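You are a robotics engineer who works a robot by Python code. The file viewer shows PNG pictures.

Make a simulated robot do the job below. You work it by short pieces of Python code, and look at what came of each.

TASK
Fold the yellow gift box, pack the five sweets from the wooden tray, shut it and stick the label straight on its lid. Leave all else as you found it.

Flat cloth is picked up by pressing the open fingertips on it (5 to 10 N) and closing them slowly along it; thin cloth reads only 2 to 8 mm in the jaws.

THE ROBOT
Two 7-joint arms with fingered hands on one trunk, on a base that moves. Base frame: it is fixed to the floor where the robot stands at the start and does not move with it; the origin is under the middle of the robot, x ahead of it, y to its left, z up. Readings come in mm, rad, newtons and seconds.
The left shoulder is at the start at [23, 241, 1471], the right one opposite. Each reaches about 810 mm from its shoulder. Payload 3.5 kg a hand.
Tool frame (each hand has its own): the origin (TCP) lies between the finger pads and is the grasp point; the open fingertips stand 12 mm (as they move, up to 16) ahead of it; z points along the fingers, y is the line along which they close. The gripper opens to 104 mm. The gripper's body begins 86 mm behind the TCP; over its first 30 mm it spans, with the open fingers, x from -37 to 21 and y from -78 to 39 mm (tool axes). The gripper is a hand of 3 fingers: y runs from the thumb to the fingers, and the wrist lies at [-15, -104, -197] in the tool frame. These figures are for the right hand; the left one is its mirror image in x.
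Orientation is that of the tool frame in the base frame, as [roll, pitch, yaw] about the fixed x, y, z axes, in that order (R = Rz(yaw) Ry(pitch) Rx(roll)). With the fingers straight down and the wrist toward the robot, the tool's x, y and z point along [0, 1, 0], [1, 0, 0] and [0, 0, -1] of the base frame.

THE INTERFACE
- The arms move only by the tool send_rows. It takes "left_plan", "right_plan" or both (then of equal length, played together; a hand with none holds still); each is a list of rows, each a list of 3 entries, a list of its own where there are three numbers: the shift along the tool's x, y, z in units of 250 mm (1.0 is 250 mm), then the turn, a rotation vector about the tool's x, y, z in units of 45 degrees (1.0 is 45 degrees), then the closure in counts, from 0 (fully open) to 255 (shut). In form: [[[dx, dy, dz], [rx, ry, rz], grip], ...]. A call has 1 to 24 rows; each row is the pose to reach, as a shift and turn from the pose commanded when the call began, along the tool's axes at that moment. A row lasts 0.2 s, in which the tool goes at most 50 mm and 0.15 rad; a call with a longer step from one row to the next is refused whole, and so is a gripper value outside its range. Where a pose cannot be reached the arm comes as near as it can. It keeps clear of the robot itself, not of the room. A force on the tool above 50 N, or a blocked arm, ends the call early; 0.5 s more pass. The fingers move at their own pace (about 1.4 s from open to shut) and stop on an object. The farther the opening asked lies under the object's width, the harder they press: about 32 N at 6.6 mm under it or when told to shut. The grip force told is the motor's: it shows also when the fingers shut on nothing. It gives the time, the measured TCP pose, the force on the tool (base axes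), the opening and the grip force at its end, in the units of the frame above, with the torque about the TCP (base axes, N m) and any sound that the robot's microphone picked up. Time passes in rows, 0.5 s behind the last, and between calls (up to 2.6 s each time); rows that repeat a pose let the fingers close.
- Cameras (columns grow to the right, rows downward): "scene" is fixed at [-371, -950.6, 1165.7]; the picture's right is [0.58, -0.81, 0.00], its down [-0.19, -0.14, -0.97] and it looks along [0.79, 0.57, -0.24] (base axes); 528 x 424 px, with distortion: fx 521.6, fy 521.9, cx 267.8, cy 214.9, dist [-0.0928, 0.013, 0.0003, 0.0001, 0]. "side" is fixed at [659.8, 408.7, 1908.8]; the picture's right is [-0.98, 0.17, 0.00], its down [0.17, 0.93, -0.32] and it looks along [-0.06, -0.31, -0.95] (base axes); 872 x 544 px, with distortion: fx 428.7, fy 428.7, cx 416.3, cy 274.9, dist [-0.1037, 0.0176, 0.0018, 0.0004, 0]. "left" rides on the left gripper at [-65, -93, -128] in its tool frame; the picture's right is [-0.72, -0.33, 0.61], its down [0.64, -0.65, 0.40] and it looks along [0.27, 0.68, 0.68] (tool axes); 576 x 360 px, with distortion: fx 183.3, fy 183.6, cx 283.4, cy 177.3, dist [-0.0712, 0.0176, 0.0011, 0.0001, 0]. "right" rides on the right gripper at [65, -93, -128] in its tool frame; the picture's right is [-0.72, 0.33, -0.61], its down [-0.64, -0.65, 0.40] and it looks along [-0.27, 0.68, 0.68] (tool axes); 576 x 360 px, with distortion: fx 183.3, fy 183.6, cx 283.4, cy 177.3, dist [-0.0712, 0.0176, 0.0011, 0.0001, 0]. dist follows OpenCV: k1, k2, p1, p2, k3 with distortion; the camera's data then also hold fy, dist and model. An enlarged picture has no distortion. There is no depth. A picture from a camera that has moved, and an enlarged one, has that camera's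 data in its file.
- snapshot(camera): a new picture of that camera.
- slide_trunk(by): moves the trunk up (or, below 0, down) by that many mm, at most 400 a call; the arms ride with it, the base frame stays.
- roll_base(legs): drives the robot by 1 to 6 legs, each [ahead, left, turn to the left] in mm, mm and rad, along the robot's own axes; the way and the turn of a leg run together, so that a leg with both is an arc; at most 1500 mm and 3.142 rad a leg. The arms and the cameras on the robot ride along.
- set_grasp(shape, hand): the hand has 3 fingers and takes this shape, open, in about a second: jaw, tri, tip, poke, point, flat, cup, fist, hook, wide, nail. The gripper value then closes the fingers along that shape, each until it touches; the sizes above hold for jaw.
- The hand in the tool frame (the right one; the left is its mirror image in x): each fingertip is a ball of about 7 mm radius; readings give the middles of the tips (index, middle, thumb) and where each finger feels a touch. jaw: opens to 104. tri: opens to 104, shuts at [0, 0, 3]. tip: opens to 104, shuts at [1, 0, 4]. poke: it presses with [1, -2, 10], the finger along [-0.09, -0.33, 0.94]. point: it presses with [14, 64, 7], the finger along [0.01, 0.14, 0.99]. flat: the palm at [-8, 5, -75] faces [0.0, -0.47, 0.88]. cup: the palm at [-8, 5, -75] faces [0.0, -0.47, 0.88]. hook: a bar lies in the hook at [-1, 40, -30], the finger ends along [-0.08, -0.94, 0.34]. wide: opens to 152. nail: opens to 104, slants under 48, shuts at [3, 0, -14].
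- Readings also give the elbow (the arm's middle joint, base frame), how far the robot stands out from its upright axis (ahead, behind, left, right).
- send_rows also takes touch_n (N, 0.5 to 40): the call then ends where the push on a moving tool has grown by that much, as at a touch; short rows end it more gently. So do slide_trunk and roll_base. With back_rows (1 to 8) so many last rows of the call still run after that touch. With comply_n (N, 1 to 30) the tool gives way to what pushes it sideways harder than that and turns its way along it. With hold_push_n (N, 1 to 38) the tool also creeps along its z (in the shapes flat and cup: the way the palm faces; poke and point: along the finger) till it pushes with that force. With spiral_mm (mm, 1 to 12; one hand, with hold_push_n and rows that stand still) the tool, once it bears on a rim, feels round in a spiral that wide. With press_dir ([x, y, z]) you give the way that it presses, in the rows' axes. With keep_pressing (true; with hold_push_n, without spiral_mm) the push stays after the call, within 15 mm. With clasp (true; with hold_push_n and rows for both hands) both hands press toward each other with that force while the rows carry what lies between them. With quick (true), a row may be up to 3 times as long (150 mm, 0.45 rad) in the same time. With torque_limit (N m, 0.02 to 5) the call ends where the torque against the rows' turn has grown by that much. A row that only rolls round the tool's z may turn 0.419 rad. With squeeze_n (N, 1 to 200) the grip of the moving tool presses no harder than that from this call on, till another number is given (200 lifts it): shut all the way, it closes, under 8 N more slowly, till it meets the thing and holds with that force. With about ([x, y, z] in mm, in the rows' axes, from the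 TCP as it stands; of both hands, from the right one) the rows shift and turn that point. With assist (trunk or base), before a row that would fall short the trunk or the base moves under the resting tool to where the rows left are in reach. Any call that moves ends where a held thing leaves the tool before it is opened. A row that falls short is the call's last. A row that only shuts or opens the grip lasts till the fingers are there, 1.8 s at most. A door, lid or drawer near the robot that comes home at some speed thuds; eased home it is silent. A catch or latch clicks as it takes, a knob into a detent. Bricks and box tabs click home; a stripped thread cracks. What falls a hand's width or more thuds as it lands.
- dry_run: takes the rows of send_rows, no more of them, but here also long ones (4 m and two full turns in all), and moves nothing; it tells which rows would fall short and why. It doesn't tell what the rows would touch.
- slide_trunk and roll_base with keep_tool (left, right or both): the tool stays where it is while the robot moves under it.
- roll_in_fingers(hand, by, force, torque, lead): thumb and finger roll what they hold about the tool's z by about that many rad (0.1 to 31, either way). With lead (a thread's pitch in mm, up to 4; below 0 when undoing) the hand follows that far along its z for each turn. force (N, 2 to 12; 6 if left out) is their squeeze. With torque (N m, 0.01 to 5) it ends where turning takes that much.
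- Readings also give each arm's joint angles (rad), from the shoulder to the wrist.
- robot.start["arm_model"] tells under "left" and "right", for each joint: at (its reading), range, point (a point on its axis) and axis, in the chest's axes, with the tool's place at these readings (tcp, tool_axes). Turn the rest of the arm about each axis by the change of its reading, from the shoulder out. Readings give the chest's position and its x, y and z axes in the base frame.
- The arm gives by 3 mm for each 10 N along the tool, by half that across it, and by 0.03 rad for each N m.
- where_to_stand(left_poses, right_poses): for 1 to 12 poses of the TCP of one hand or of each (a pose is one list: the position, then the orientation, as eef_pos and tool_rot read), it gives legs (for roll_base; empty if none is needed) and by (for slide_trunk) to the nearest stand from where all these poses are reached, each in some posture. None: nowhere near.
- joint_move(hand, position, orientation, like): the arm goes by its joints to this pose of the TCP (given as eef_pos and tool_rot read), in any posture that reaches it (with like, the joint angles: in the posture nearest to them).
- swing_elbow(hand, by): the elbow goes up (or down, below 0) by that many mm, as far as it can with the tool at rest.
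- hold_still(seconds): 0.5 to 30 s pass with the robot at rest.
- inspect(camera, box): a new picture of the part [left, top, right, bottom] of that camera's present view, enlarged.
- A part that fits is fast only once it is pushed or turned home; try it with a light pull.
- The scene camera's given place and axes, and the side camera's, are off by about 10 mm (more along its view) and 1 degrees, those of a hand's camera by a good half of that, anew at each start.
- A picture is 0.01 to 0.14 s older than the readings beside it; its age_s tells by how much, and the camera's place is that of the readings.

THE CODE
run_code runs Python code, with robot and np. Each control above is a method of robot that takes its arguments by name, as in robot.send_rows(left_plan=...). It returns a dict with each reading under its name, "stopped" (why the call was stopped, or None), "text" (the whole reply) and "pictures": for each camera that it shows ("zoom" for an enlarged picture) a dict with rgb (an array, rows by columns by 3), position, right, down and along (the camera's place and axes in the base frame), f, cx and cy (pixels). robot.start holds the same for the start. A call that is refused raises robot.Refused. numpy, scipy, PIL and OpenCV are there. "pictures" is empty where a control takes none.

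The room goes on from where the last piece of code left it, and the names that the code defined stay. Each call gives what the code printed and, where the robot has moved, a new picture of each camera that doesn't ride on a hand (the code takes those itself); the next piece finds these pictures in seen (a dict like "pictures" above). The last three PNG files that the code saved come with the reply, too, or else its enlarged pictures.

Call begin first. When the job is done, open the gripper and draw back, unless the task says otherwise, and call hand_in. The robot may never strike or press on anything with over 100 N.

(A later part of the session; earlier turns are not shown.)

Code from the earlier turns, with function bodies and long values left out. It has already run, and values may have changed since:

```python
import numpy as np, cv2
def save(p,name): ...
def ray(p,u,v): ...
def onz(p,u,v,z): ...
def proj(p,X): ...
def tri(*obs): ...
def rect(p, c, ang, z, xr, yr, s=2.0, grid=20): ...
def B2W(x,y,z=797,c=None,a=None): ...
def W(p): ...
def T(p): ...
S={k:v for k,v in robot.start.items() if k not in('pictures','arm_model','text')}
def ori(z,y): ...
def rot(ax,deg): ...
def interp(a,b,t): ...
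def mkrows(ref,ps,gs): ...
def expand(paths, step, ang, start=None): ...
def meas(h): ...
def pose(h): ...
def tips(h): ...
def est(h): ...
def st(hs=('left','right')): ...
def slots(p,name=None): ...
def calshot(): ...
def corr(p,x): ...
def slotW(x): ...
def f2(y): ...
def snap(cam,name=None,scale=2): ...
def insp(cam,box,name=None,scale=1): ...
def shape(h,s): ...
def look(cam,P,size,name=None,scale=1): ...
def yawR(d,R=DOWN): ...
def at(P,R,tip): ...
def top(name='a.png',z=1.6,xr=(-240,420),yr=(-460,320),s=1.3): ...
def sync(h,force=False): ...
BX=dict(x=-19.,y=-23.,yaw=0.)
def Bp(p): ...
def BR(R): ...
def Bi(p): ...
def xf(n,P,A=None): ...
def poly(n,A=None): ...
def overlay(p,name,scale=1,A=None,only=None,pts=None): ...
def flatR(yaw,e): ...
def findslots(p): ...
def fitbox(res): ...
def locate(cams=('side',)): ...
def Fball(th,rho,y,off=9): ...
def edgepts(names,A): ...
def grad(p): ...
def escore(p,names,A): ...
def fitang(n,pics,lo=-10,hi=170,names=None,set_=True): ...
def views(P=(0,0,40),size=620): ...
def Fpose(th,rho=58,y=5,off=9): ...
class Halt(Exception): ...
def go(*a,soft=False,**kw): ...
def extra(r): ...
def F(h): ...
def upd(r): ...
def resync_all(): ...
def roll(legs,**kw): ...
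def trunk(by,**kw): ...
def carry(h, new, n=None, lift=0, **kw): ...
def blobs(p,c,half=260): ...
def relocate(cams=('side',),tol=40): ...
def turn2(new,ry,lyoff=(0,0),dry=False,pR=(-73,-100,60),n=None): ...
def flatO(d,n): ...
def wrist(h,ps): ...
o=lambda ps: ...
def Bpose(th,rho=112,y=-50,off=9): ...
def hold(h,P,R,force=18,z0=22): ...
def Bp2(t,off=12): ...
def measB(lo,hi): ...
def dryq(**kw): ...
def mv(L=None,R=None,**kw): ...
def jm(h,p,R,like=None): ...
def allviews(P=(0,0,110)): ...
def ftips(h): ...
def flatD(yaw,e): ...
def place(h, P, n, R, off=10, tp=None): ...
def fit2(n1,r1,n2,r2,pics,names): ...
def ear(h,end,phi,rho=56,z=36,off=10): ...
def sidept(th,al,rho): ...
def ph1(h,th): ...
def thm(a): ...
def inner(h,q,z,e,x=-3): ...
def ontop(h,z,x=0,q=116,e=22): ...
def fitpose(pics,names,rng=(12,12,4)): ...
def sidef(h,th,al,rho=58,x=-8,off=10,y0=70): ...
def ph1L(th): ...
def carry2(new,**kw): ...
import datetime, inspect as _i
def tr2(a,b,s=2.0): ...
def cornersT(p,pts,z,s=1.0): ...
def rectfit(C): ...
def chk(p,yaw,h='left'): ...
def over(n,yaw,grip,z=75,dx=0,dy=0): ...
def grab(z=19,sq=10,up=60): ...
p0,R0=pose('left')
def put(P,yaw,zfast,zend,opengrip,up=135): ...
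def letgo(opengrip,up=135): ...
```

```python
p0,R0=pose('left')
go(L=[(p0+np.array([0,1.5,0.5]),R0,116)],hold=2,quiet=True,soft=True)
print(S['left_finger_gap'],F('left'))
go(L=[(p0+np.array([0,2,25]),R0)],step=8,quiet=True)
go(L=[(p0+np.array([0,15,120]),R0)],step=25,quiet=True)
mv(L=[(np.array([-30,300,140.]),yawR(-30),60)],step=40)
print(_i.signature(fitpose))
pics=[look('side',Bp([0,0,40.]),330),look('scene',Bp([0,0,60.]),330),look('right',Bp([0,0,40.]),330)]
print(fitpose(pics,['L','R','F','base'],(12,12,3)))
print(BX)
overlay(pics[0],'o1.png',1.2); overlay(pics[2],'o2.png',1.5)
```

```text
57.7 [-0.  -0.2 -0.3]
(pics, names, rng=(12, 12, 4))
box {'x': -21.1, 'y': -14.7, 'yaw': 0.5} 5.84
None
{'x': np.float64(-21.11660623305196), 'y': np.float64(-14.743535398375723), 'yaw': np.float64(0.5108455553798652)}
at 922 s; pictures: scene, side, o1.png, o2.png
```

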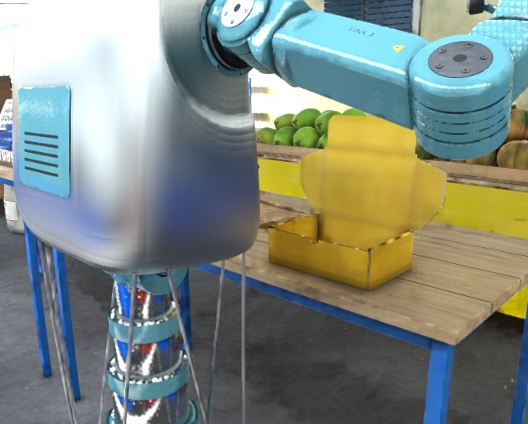

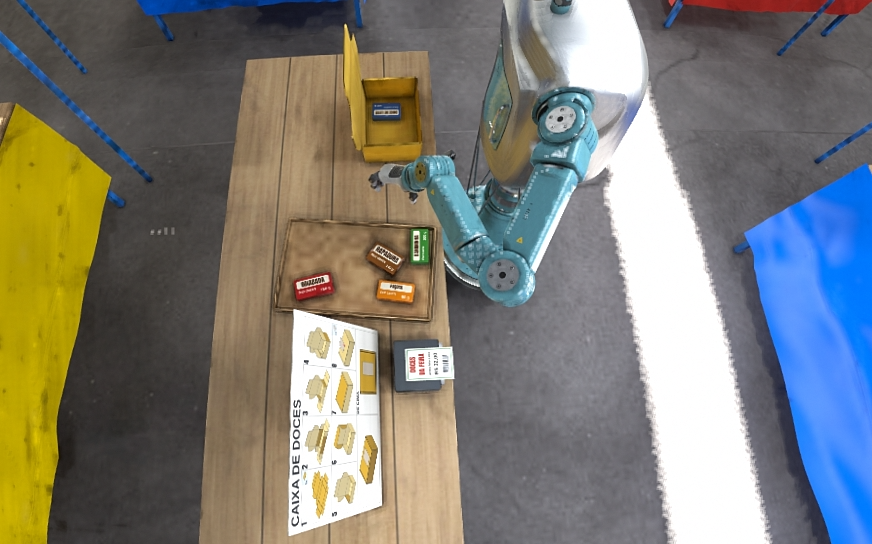

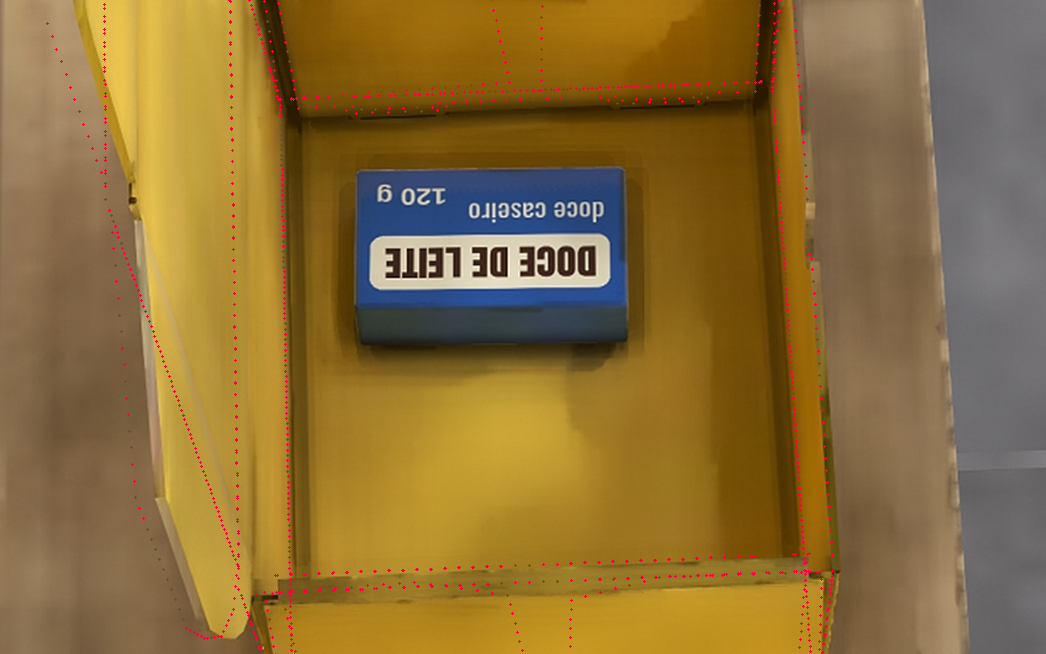

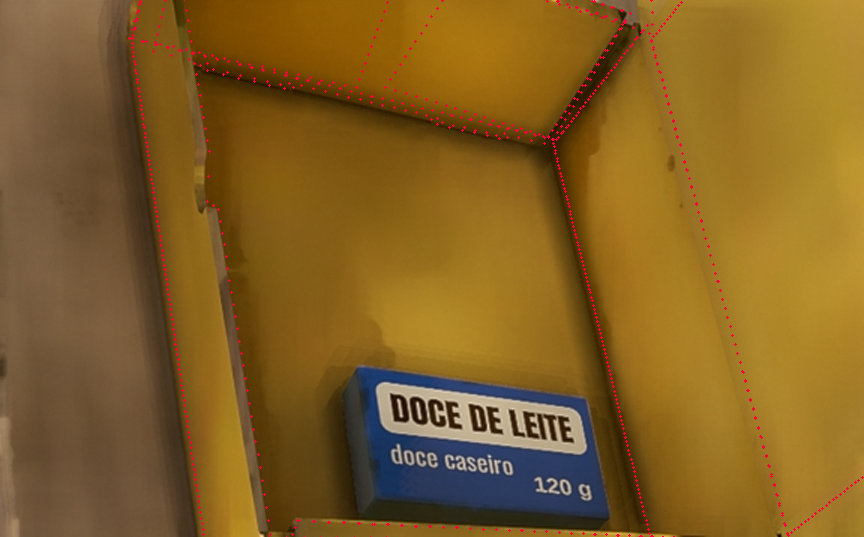

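```python
shape('left','wide')
st(); print(S['left_fingertips'])
go(L=[(None,None,50)],hold=2,quiet=True); print(S['left_finger_gap'],S['left_fingertips'])
mv(L=[(np.array([120,430,130.]),yawR(5))],step=40)
over('red',12,50,z=58)
st()
z1=snap('left','l1.png',1.5)
z2=look('side',np.array([198,503,40.]),220,'l2.png',1)
```

```text
L p [-30.5 298.7 140.4] z [ 0.  0. -1.] y [ 0.87 -0.5   0.  ] F [ 0.3 -0.2 -0.3] gap 150.6 gf 0.1 elbz 366.0 
R p [-110.6 -328.6  328.8] z [-0.  0. -1.] y [0.71 0.71 0.  ] F [0.4 0.  0.1] gap 97.3 gf 0.2 elbz 364.0 
[[-6.5, 80.3, -14.0], [11.0, 80.2, -10.6], [-0.7, -83.7, -14.5]]
119.4 [[-6.5, 66.2, -1.3], [11.6, 68.0, -1.2], [0.1, -69.2, -3.3]]
[[261.8 510.8  58. ]
 [259.9 528.9  57.9]
 [127.9 489.6  60.8]] 119.4
L p [195.7 503.6  57.1] z [-0.01 -0.   -1.  ] y [ 0.98  0.2  -0.01] F [ 0.5  0.2 -0.2] gap 119.4 gf 0.1 elbz 336.0 
R p [-110.6 -328.6  328.8] z [-0.  0. -1.] y [0.71 0.71 0.  ] F [-0.6 -0.  -0.1] gap 97.3 gf 0.1 elbz 360.0
at 933 s; pictures: scene, side, l1.png, l2.png
```

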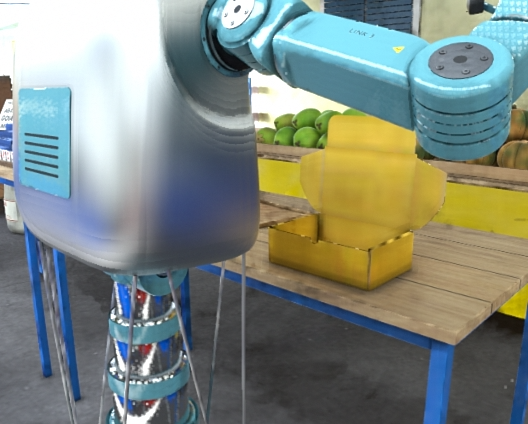

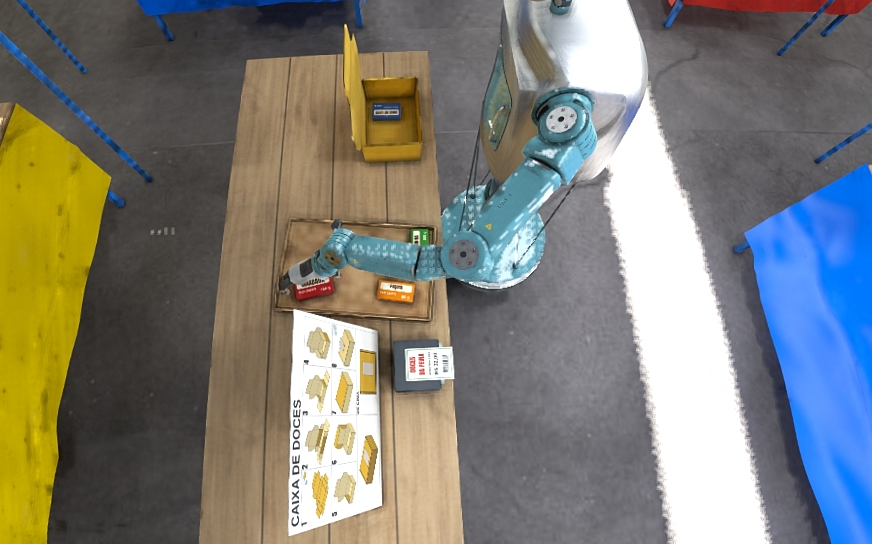

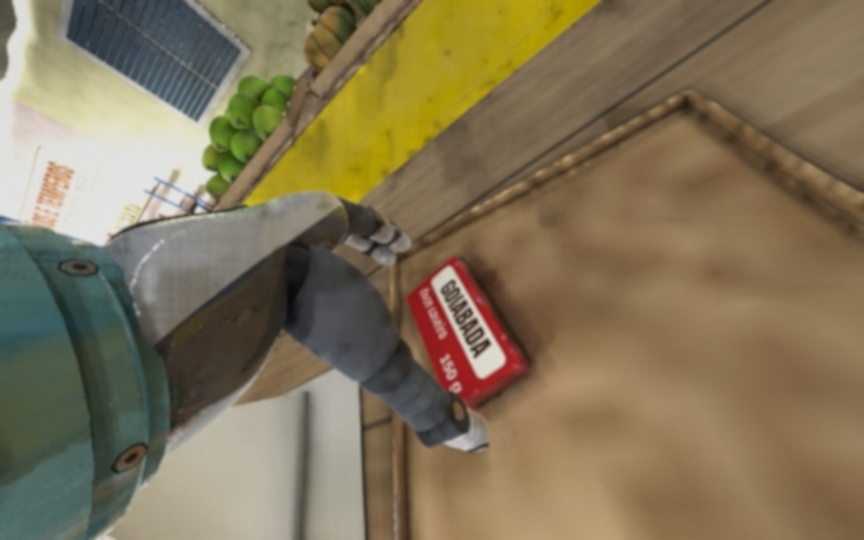

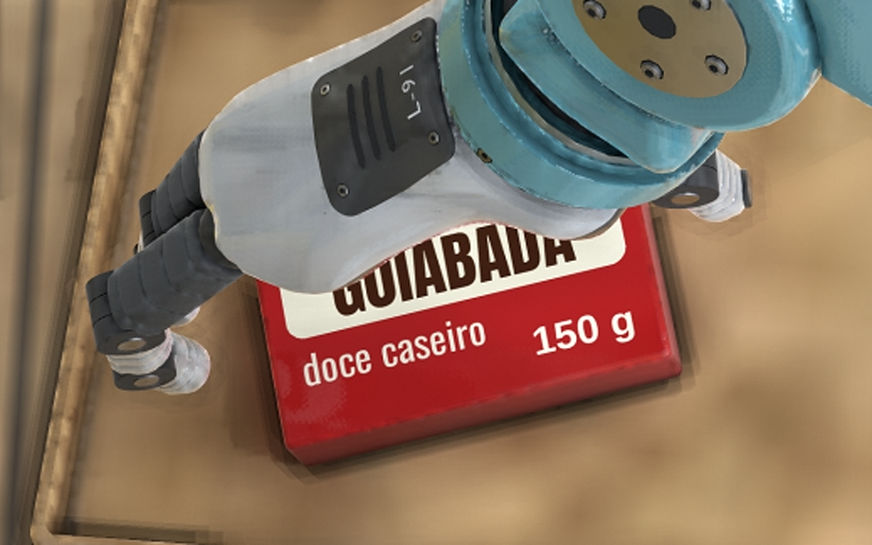

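```python
p0,R0=pose('left')
mv(L=[(p0+np.array([2,-1,0]),R0)])
grab(z=17.5,sq=12)
z1=snap('left','l1.png',1.5)
z2=look('side',np.array([198,503,60.]),220,'l2.png',1)
```

```text
down [199.2 502.4  16.4] [ 0.   0.  -0.2] None
gap 94.1 gf 12.3 [[258.3, 510.1, 12.5], [252.0, 525.3, 12.1], [145.3, 492.6, 14.4]] [0.  0.1 0.8]
gap 95.9 gf 12.2 [-0.1  0.1 -1.1]
at 945 s; pictures: scene, side, l1.png, l2.png
```

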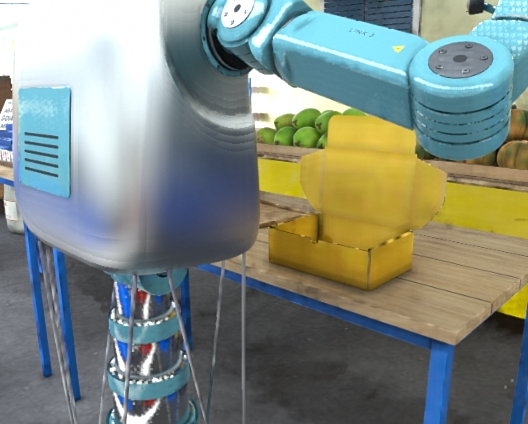

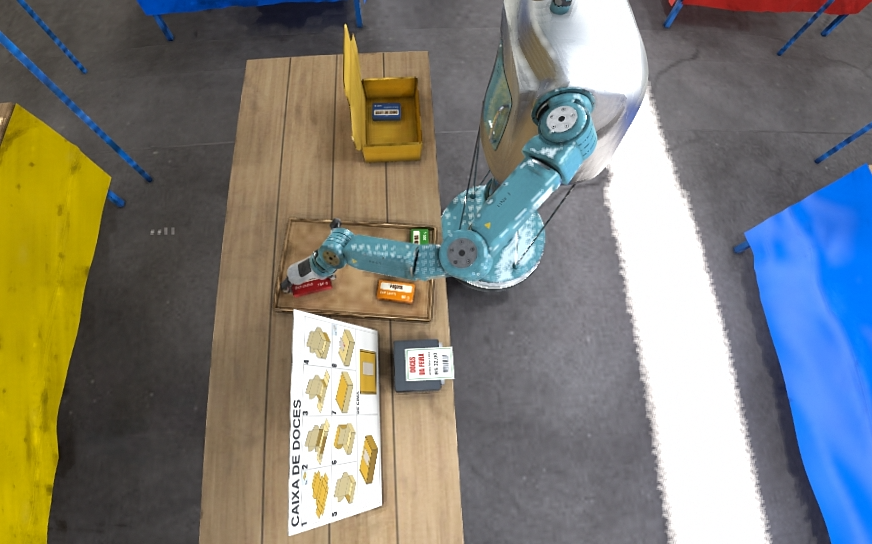

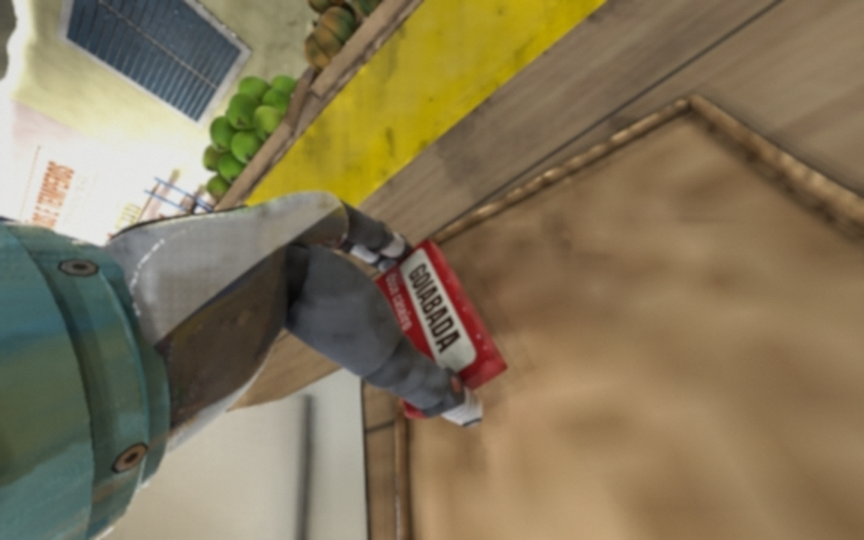

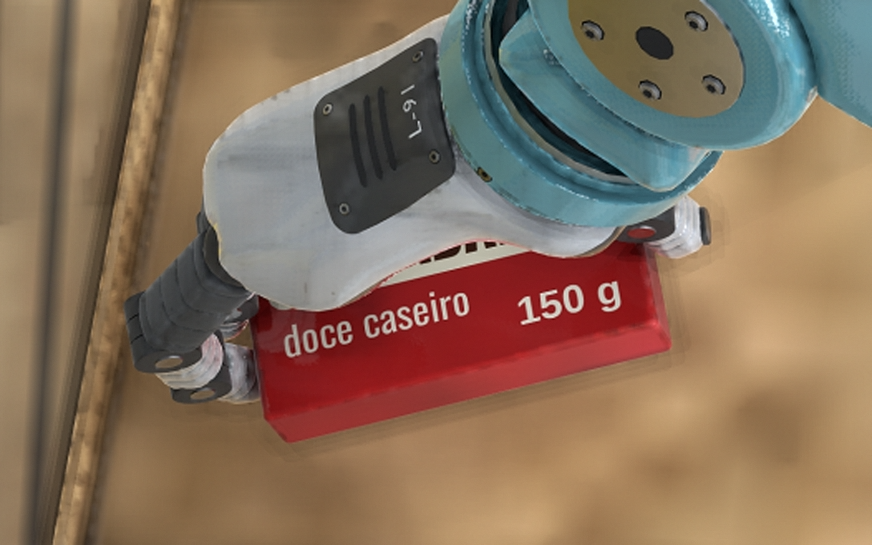

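```python
p0,R0=pose('left')
mv(L=[(np.array([p0[0]-10,p0[1]-10,110]),R0),(np.array([-40,330,125.]),yawR(0))],step=30)
mv(L=[(Bp([-9,8,120.]),yawR(0.5))],step=30,hold=2)
st()
z3=look('right',Bp([0,0,70.]),330,'l3.png',1.5)
z2=look('side',Bp([0,0,70.]),300,'l2.png',1.2)
```

```text
L p [-29.9  -7.6 120.2] z [ 0.  0. -1.] y [1.   0.01 0.  ] F [-0.2 -0.4 -1.6] gap 100.6 gf 11.9 elbz 299.0 {'touch': [[-6.0, 50.9, -6.3], [10.9, 51.7, 3.7], [-0.2, -49.3, -5.8]]}
R p [-110.5 -328.3  328.8] z [-0.  0. -1.] y [ 0.71  0.71 -0.  ] F [-0.3  0.2  0.2] gap 97.3 gf 0.0 elbz 360.0
at 956 s; pictures: scene, side, l3.png, l2.png
```

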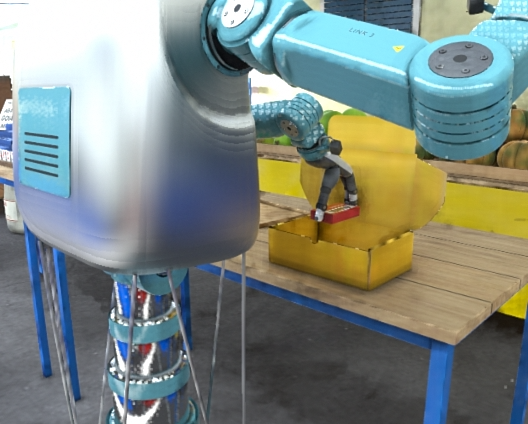

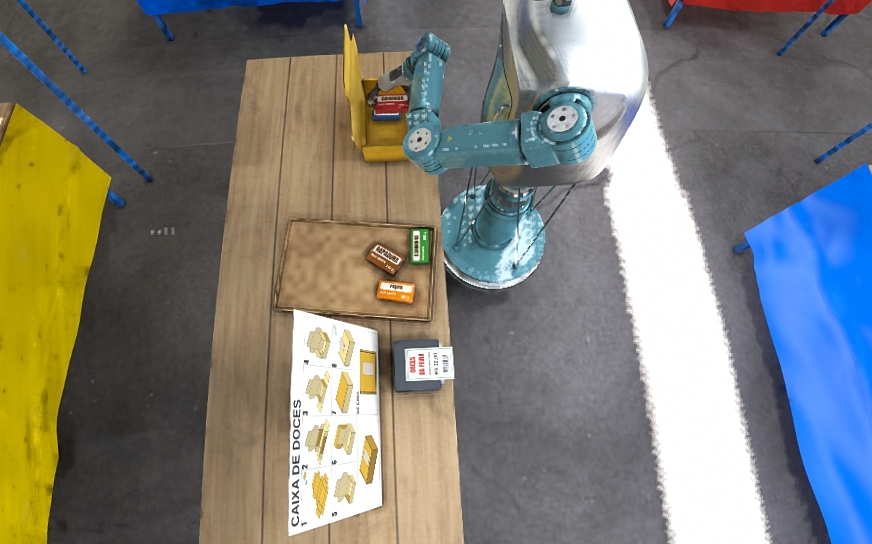

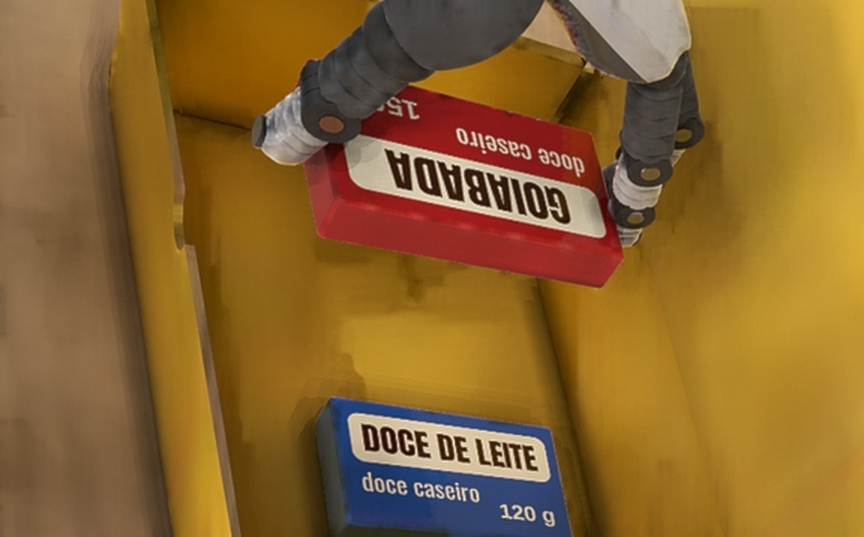

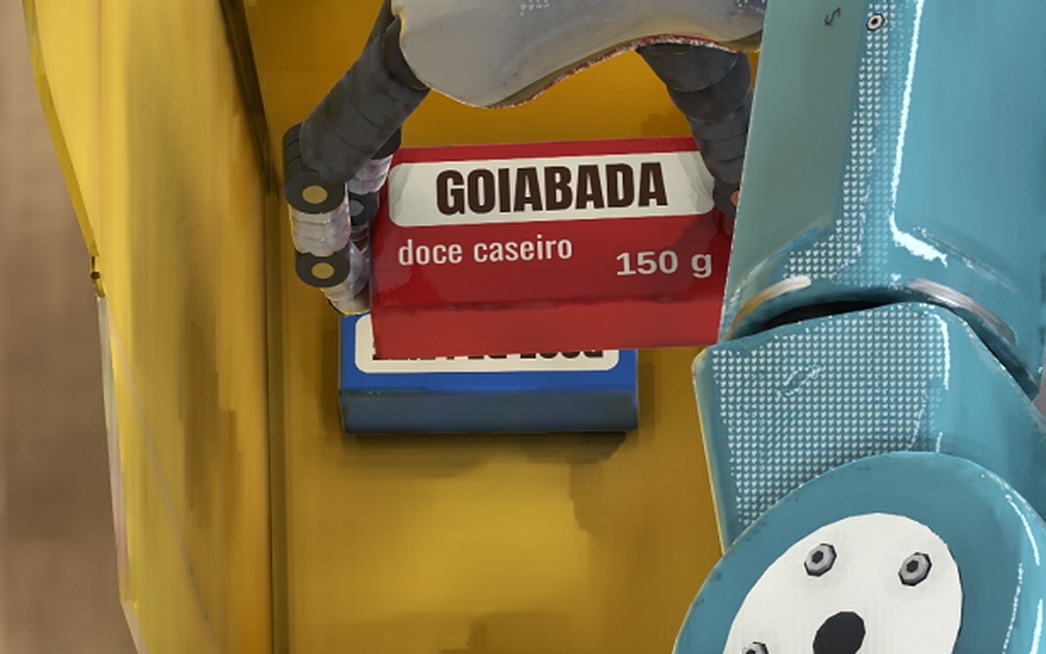

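```python
ok=put((-7,9),0,32,9,60)
z3=look('right',Bp([0,0,40.]),330,'l3.png',1.5)
z2=look('side',Bp([0,0,30.]),300,'l2.png',1.2)
print(S['left_finger_gap'])
```

```text
at [-5.9  9.2 31. ] [ 0.4 -0.  -0.7] None
L p [-28.9  -5.8  19. ] z [ 0. -0. -1.] y [1.   0.01 0.  ] F [-0.4 -0.1  0.2] gap 99.9 gf 12.0 elbz 249.0 {'touch': [[-6.6, 50.5, -4.6], [11.1, 50.3, 4.4], [0.7, -49.9, -6.5]]}
STOPPED stopped in row 8 (left hand): the force on the tool changed by as much as was asked; the commanded pose now lies on the row's line, as far along as the tool got
at [-7.7  9.1 19. ] [-0.4 -0.1  0.2] stopped in row 8 (left hand): the force on the tool changed by as much as was asked; the commanded pose now lies on the row's line, as far along as the tool got
99.9
at 968 s; pictures: scene, side, l3.png, l2.png
```

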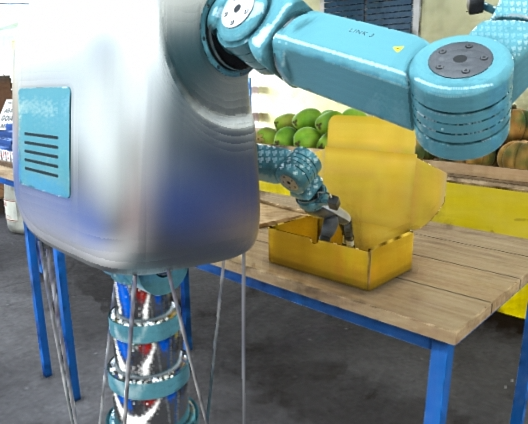

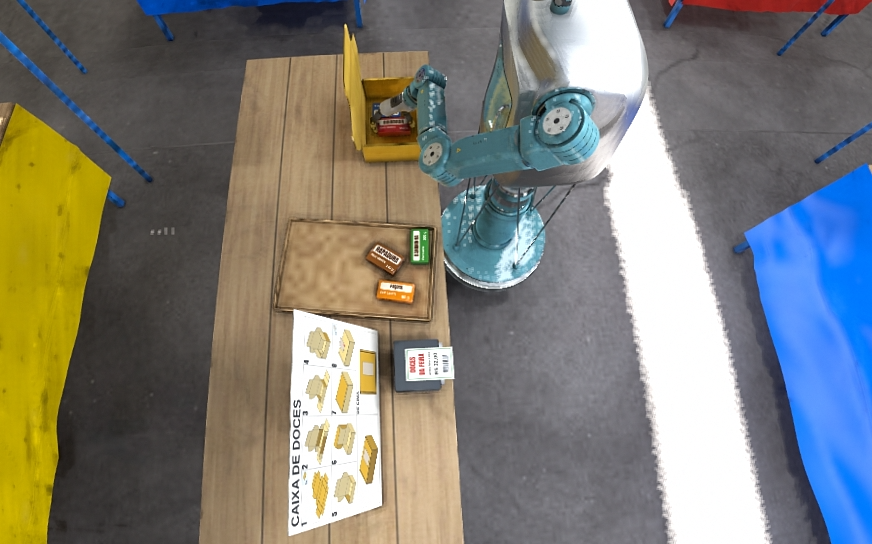

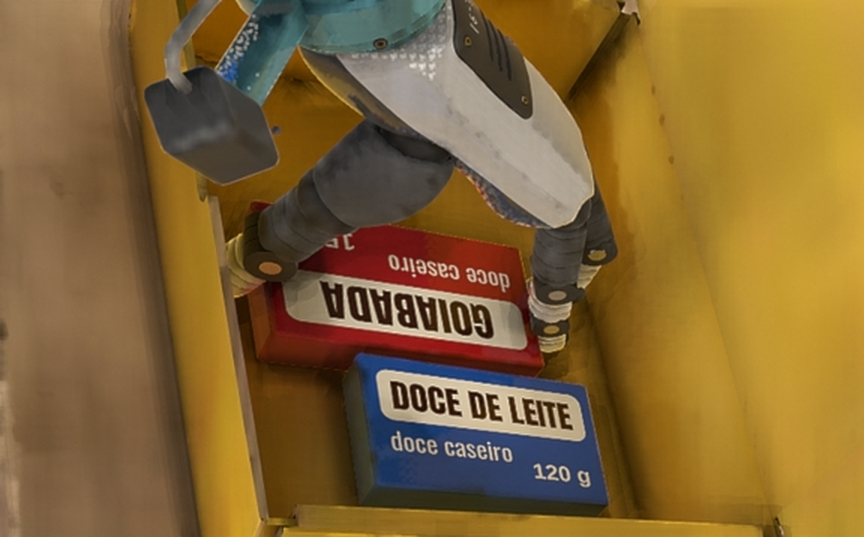

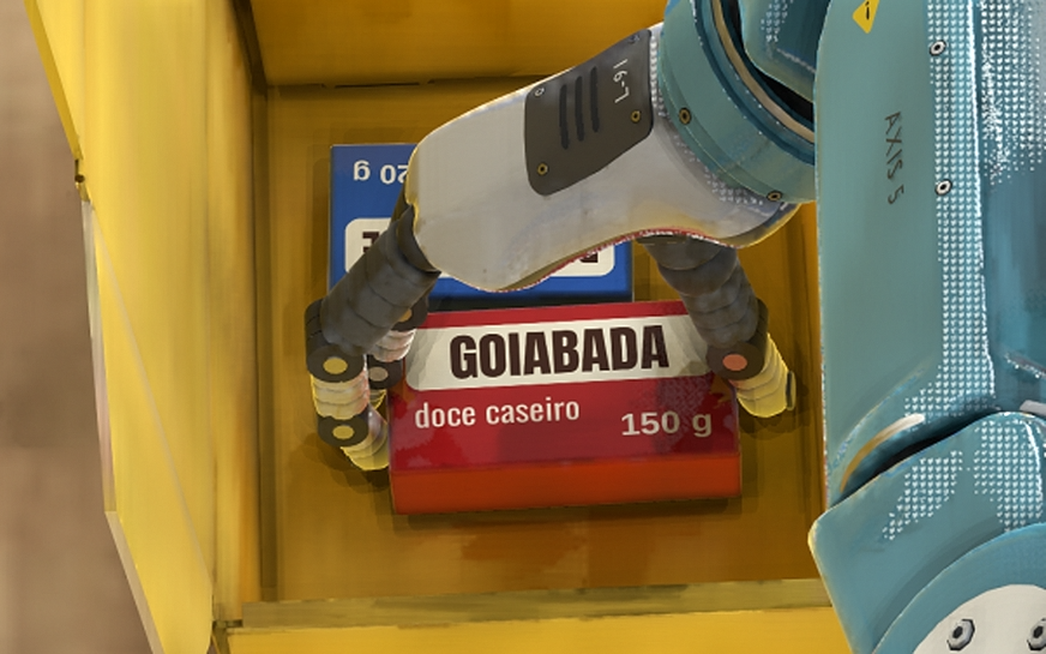

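```python
p0,R0=pose('left')
go(L=[(p0+np.array([1,0,-1.5]),R0)],quiet=True,soft=True)
letgo(66,up=125)
mv(L=[(np.array([-40,300,130.]),yawR(-20),66)],step=40)
z2=look('side',Bp([0,0,30.]),400,'l2.png',1.0)
over('brown',-34.5,66,z=55)
z1=snap('left','l1.png',1.5)
```

```text
gap 109.1 [0.1 0.1 0.7]
[[ 51.4 394.   50.7]
 [ 64.7 405.1  51.4]
 [-46.  468.8  55.3]] 108.7
at 984 s; pictures: scene, side, l2.png, l1.png
```

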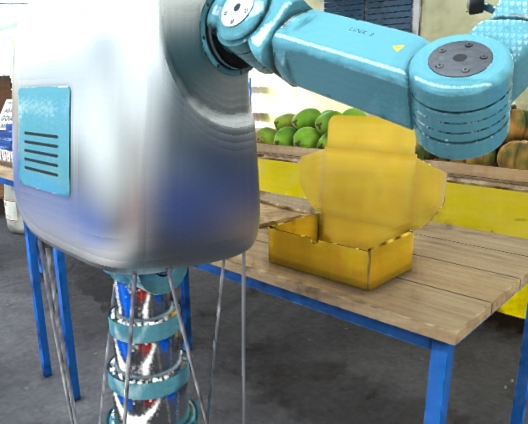

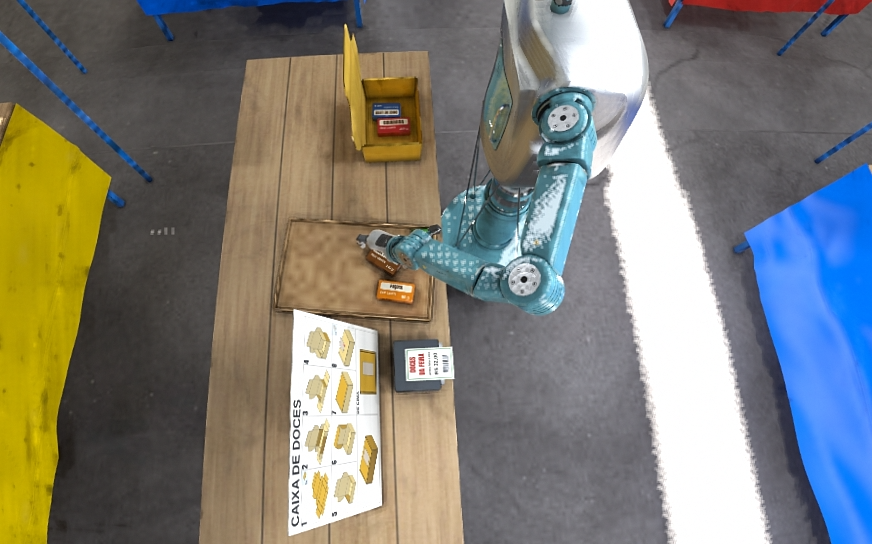

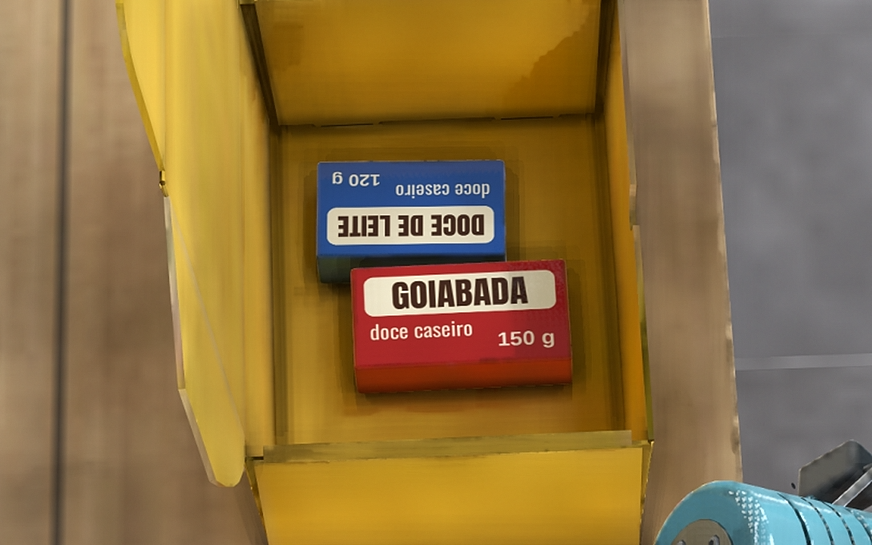

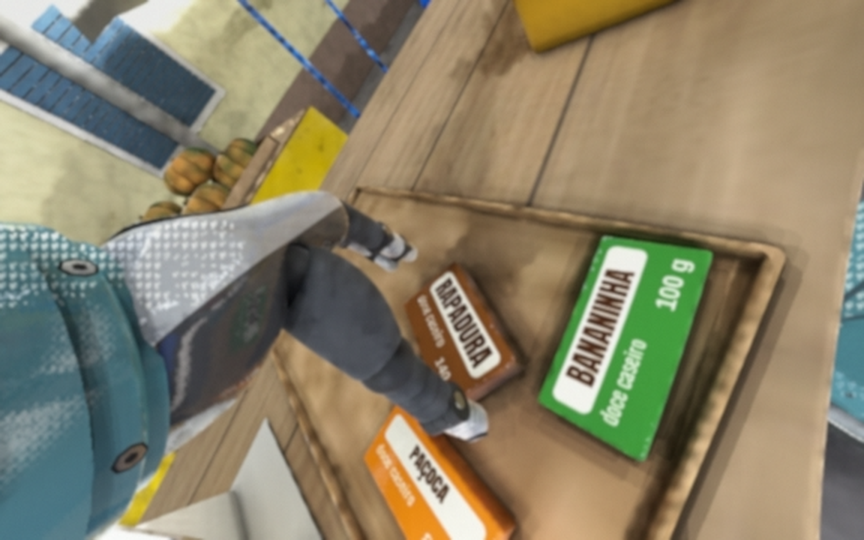

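```python
grab(z=17.5,sq=12)
p0,R0=pose('left')
mv(L=[(np.array([p0[0]-5,p0[1]-10,110]),R0),(np.array([-35,300,125.]),yawR(0))],step=30)
mv(L=[(Bp([-5,72,120.]),yawR(0.5))],step=30,hold=2)
st()
z3=look('right',Bp([0,40,70.]),330,'l3.png',1.5)
z2=look('side',Bp([0,30,70.]),300,'l2.png',1.2)
```

```text
down [  6.1 431.6  16.2] [0.9 0.4 0.3] None
gap 89.3 gf 12.4 [[42.9, 397.9, 12.1], [51.0, 412.2, 14.1], [-39.4, 461.1, 15.6]] [ 0.4 -0.3  0.9]
gap 89.3 gf 11.8 [ 0.1  0.1 -1.1]
L p [-25.3  58.6 120.7] z [ 0.  0. -1.] y [1.   0.01 0.  ] F [ 0.  -0.2 -1.4] gap 91.2 gf 11.8 elbz 295.0 {'touch': [[-5.9, 41.8, 0.1], [11.4, 41.5, 5.3], [-0.5, -47.8, -5.6]]}
R p [-110.4 -328.3  328.8] z [-0. -0. -1.] y [ 0.71  0.71 -0.  ] F [-0.1 -0.2  0.2] gap 97.3 gf 0.0 elbz 364.0
at 1000 s; pictures: scene, side, l3.png, l2.png
```

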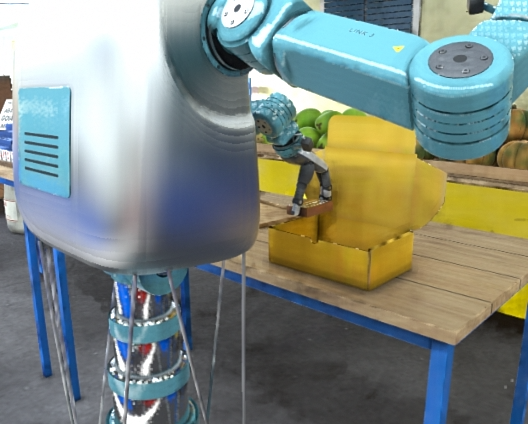

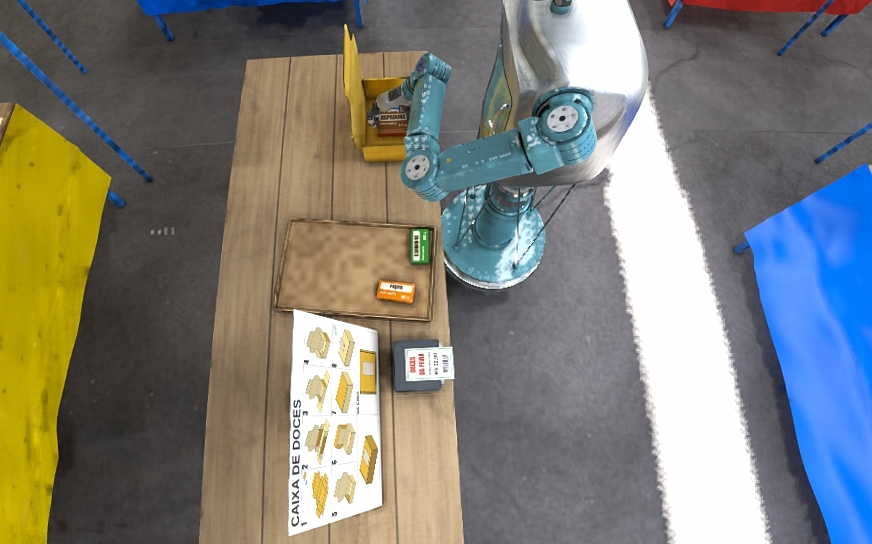

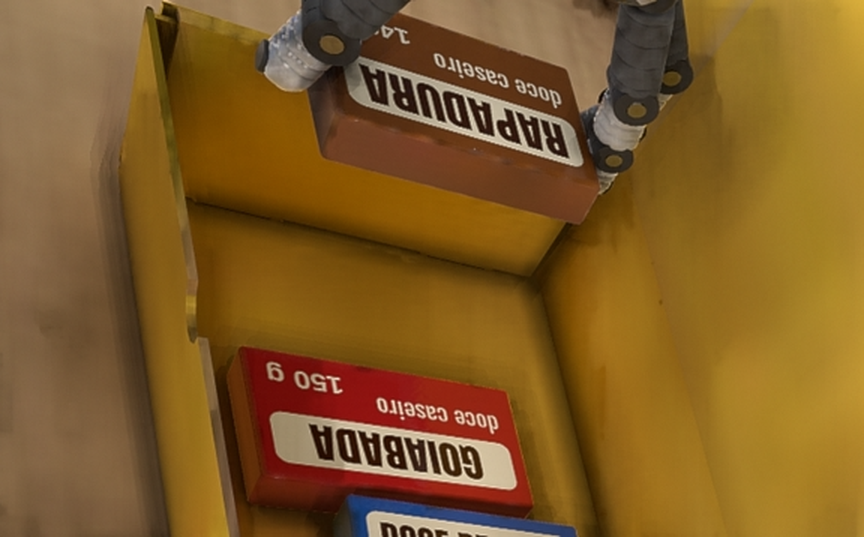

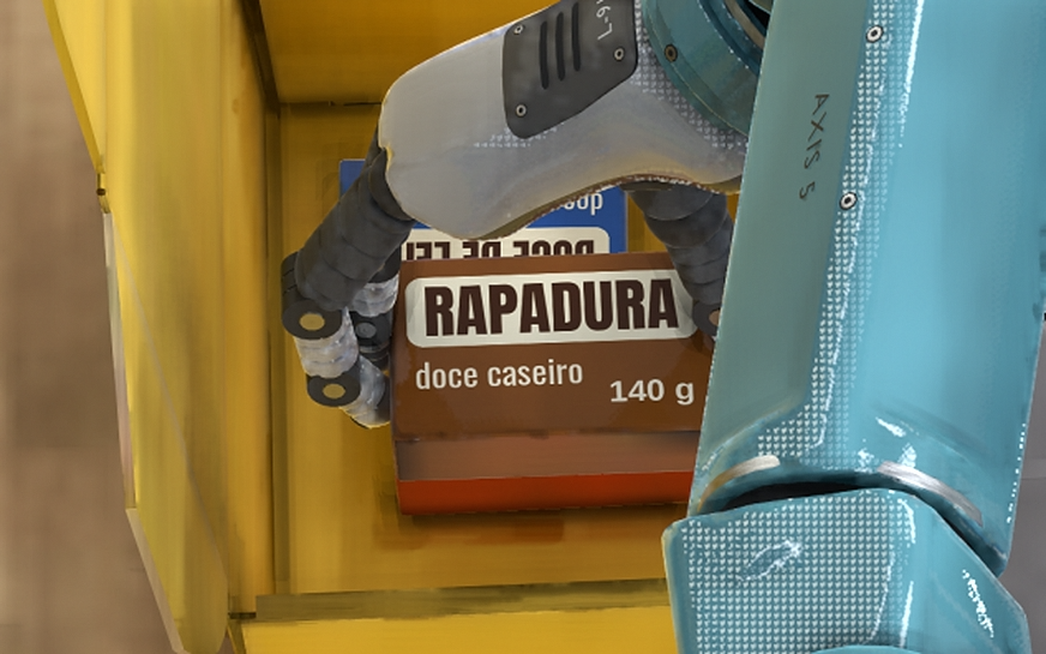

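```python
ok=put((-2,71),0,32,9,60)
z2=look('side',Bp([0,30,30.]),300,'l2.png',1.0)
if ok and Bi(meas('left')[0])[2]<21:
    p0,R0=pose('left')
    go(L=[(p0+np.array([0,0,-1.]),R0)],quiet=True,soft=True)
    letgo(80,up=125)
    mv(L=[(np.array([-40,300,130.]),yawR(-10),58)],step=40)
    z2=look('side',Bp([0,0,30.]),400,'l3.png',1.0)
    over('orange',-9,58,z=55)
    z1=snap('left','l1.png',1.5)
```

```text
at [-2.9 72.  31.2] [ 0.2 -0.7 -1.5] None
L p [-22.6  56.1  17.2] z [-0. -0. -1.] y [ 1.    0.02 -0.  ] F [ 1.5 -1.2  0.2] gap 90.4 gf 12.3 elbz 258.0 {'touch': [[-6.3, 42.0, -0.8], [10.6, 42.3, 5.0], [-0.8, -48.3, -5.6]]}
STOPPED stopped in row 9 (left hand): the force on the tool changed by as much as was asked; the commanded pose now lies on the row's line, as far along as the tool got
at [-0.8 70.9 17.2] [ 1.5 -1.2  0.2] stopped in row 9 (left hand): the force on the tool changed by as much as was asked; the commanded pose now lies on the row's line, as far along as the tool got
gap 105.2 [ 0.4 -0.2  0.5]
[[ 42.1 512.6  55.6]
 [ 45.7 529.   55. ]
 [-86.2 538.8  57. ]] 117.5
at 1025 s; pictures: scene, side, l2.png, l3.png, l1.png
```

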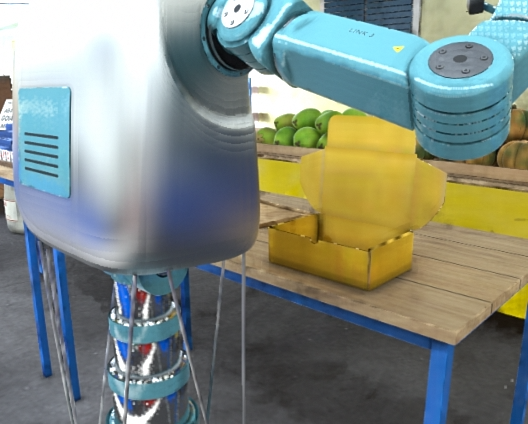

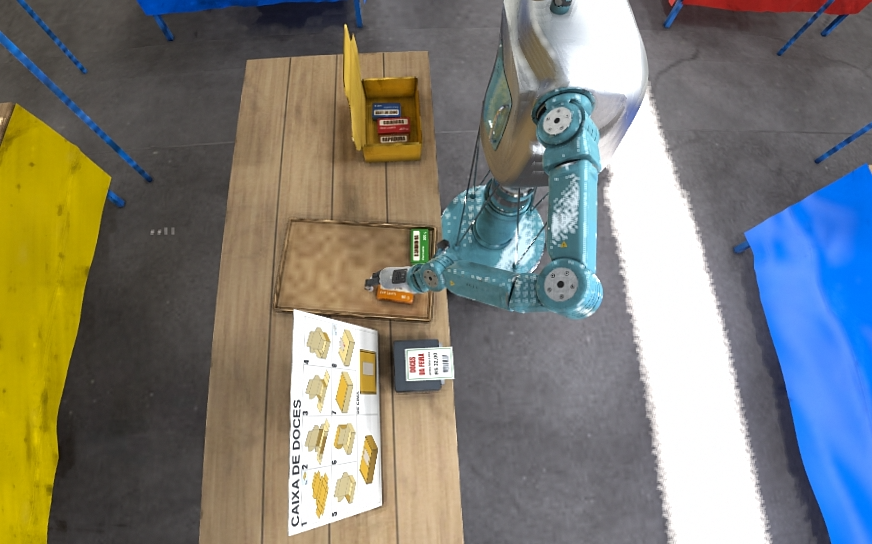

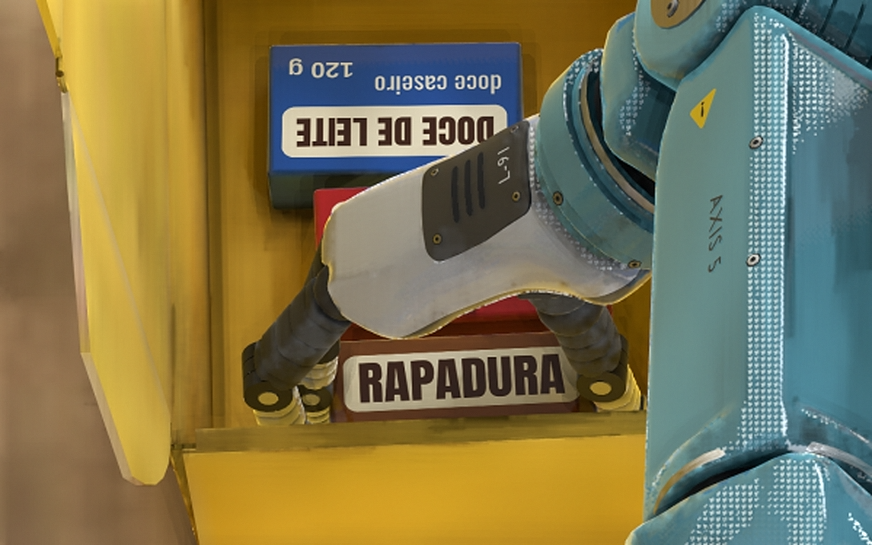

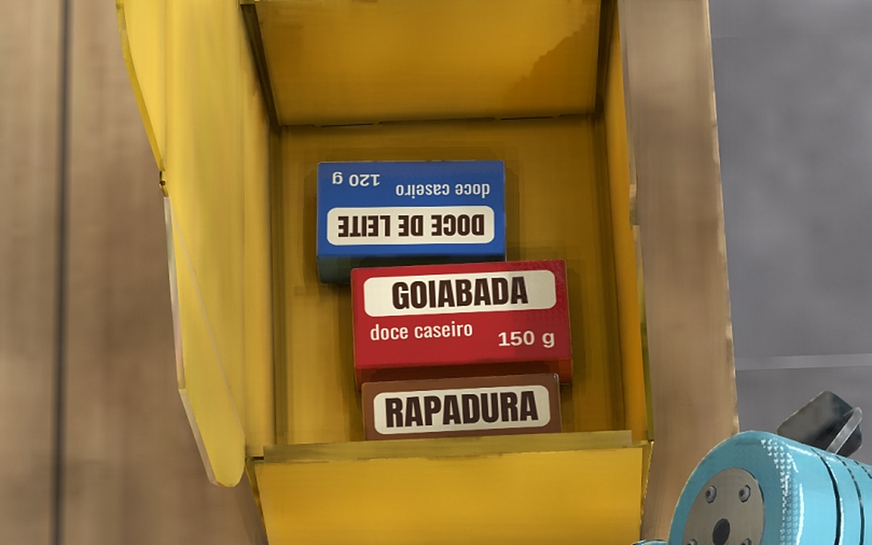

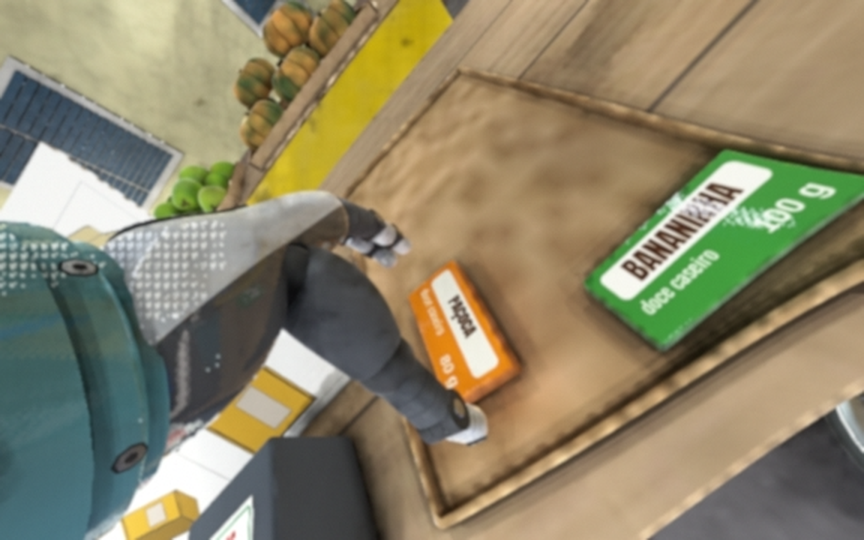

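```python
grab(z=17,sq=10)
p0,R0=pose('left')
mv(L=[(np.array([p0[0]-5,p0[1]-10,110]),R0),(np.array([-35,300,125.]),yawR(0))],step=30)
mv(L=[(Bp([-5,-20,120.]),yawR(0.5))],step=30,hold=1)
print(S['left_finger_gap'],S['left_grasp_force'])
ok=put((-3,-20),0,52,28,60)
z2=look('side',Bp([0,0,30.]),300,'l2.png',1.0)
z3=look('right',Bp([0,0,40.]),330,'l3.png',1.5)
```

```text
down [-21.9 525.2  16.4] [-0.7 -1.2  0.5] None
gap 92.3 gf 10.3 [[30.8, 510.8, 12.9], [31.4, 528.1, 11.9], [-75.5, 533.7, 13.9]] [-0.1  0.1  0.9]
gap 92.1 gf 9.9 [ 0.1 -0.2 -0.6]
92.8 9.6
at [ -1.8 -21.2  53. ] [ 0.3 -0.2 -1.6] None
L p [-24.3 -32.8  36.7] z [ 0.  0. -1.] y [1.   0.01 0.  ] F [1. 1. 1.] gap 93.4 gf 9.9 elbz 268.0 {'touch': [[-5.7, 44.8, -3.9], [10.9, 46.3, 4.6], [-0.4, -48.9, -6.9]]}
STOPPED stopped in row 9 (left hand): the force on the tool changed by as much as was asked; the commanded pose now lies on the row's line, as far along as the tool got
at [ -3.3 -18.   36.7] [1. 1. 1.] stopped in row 9 (left hand): the force on the tool changed by as much as was asked; the commanded pose now lies on the row's line, as far along as the tool got
at 1049 s; pictures: scene, side, l2.png, l3.png
```

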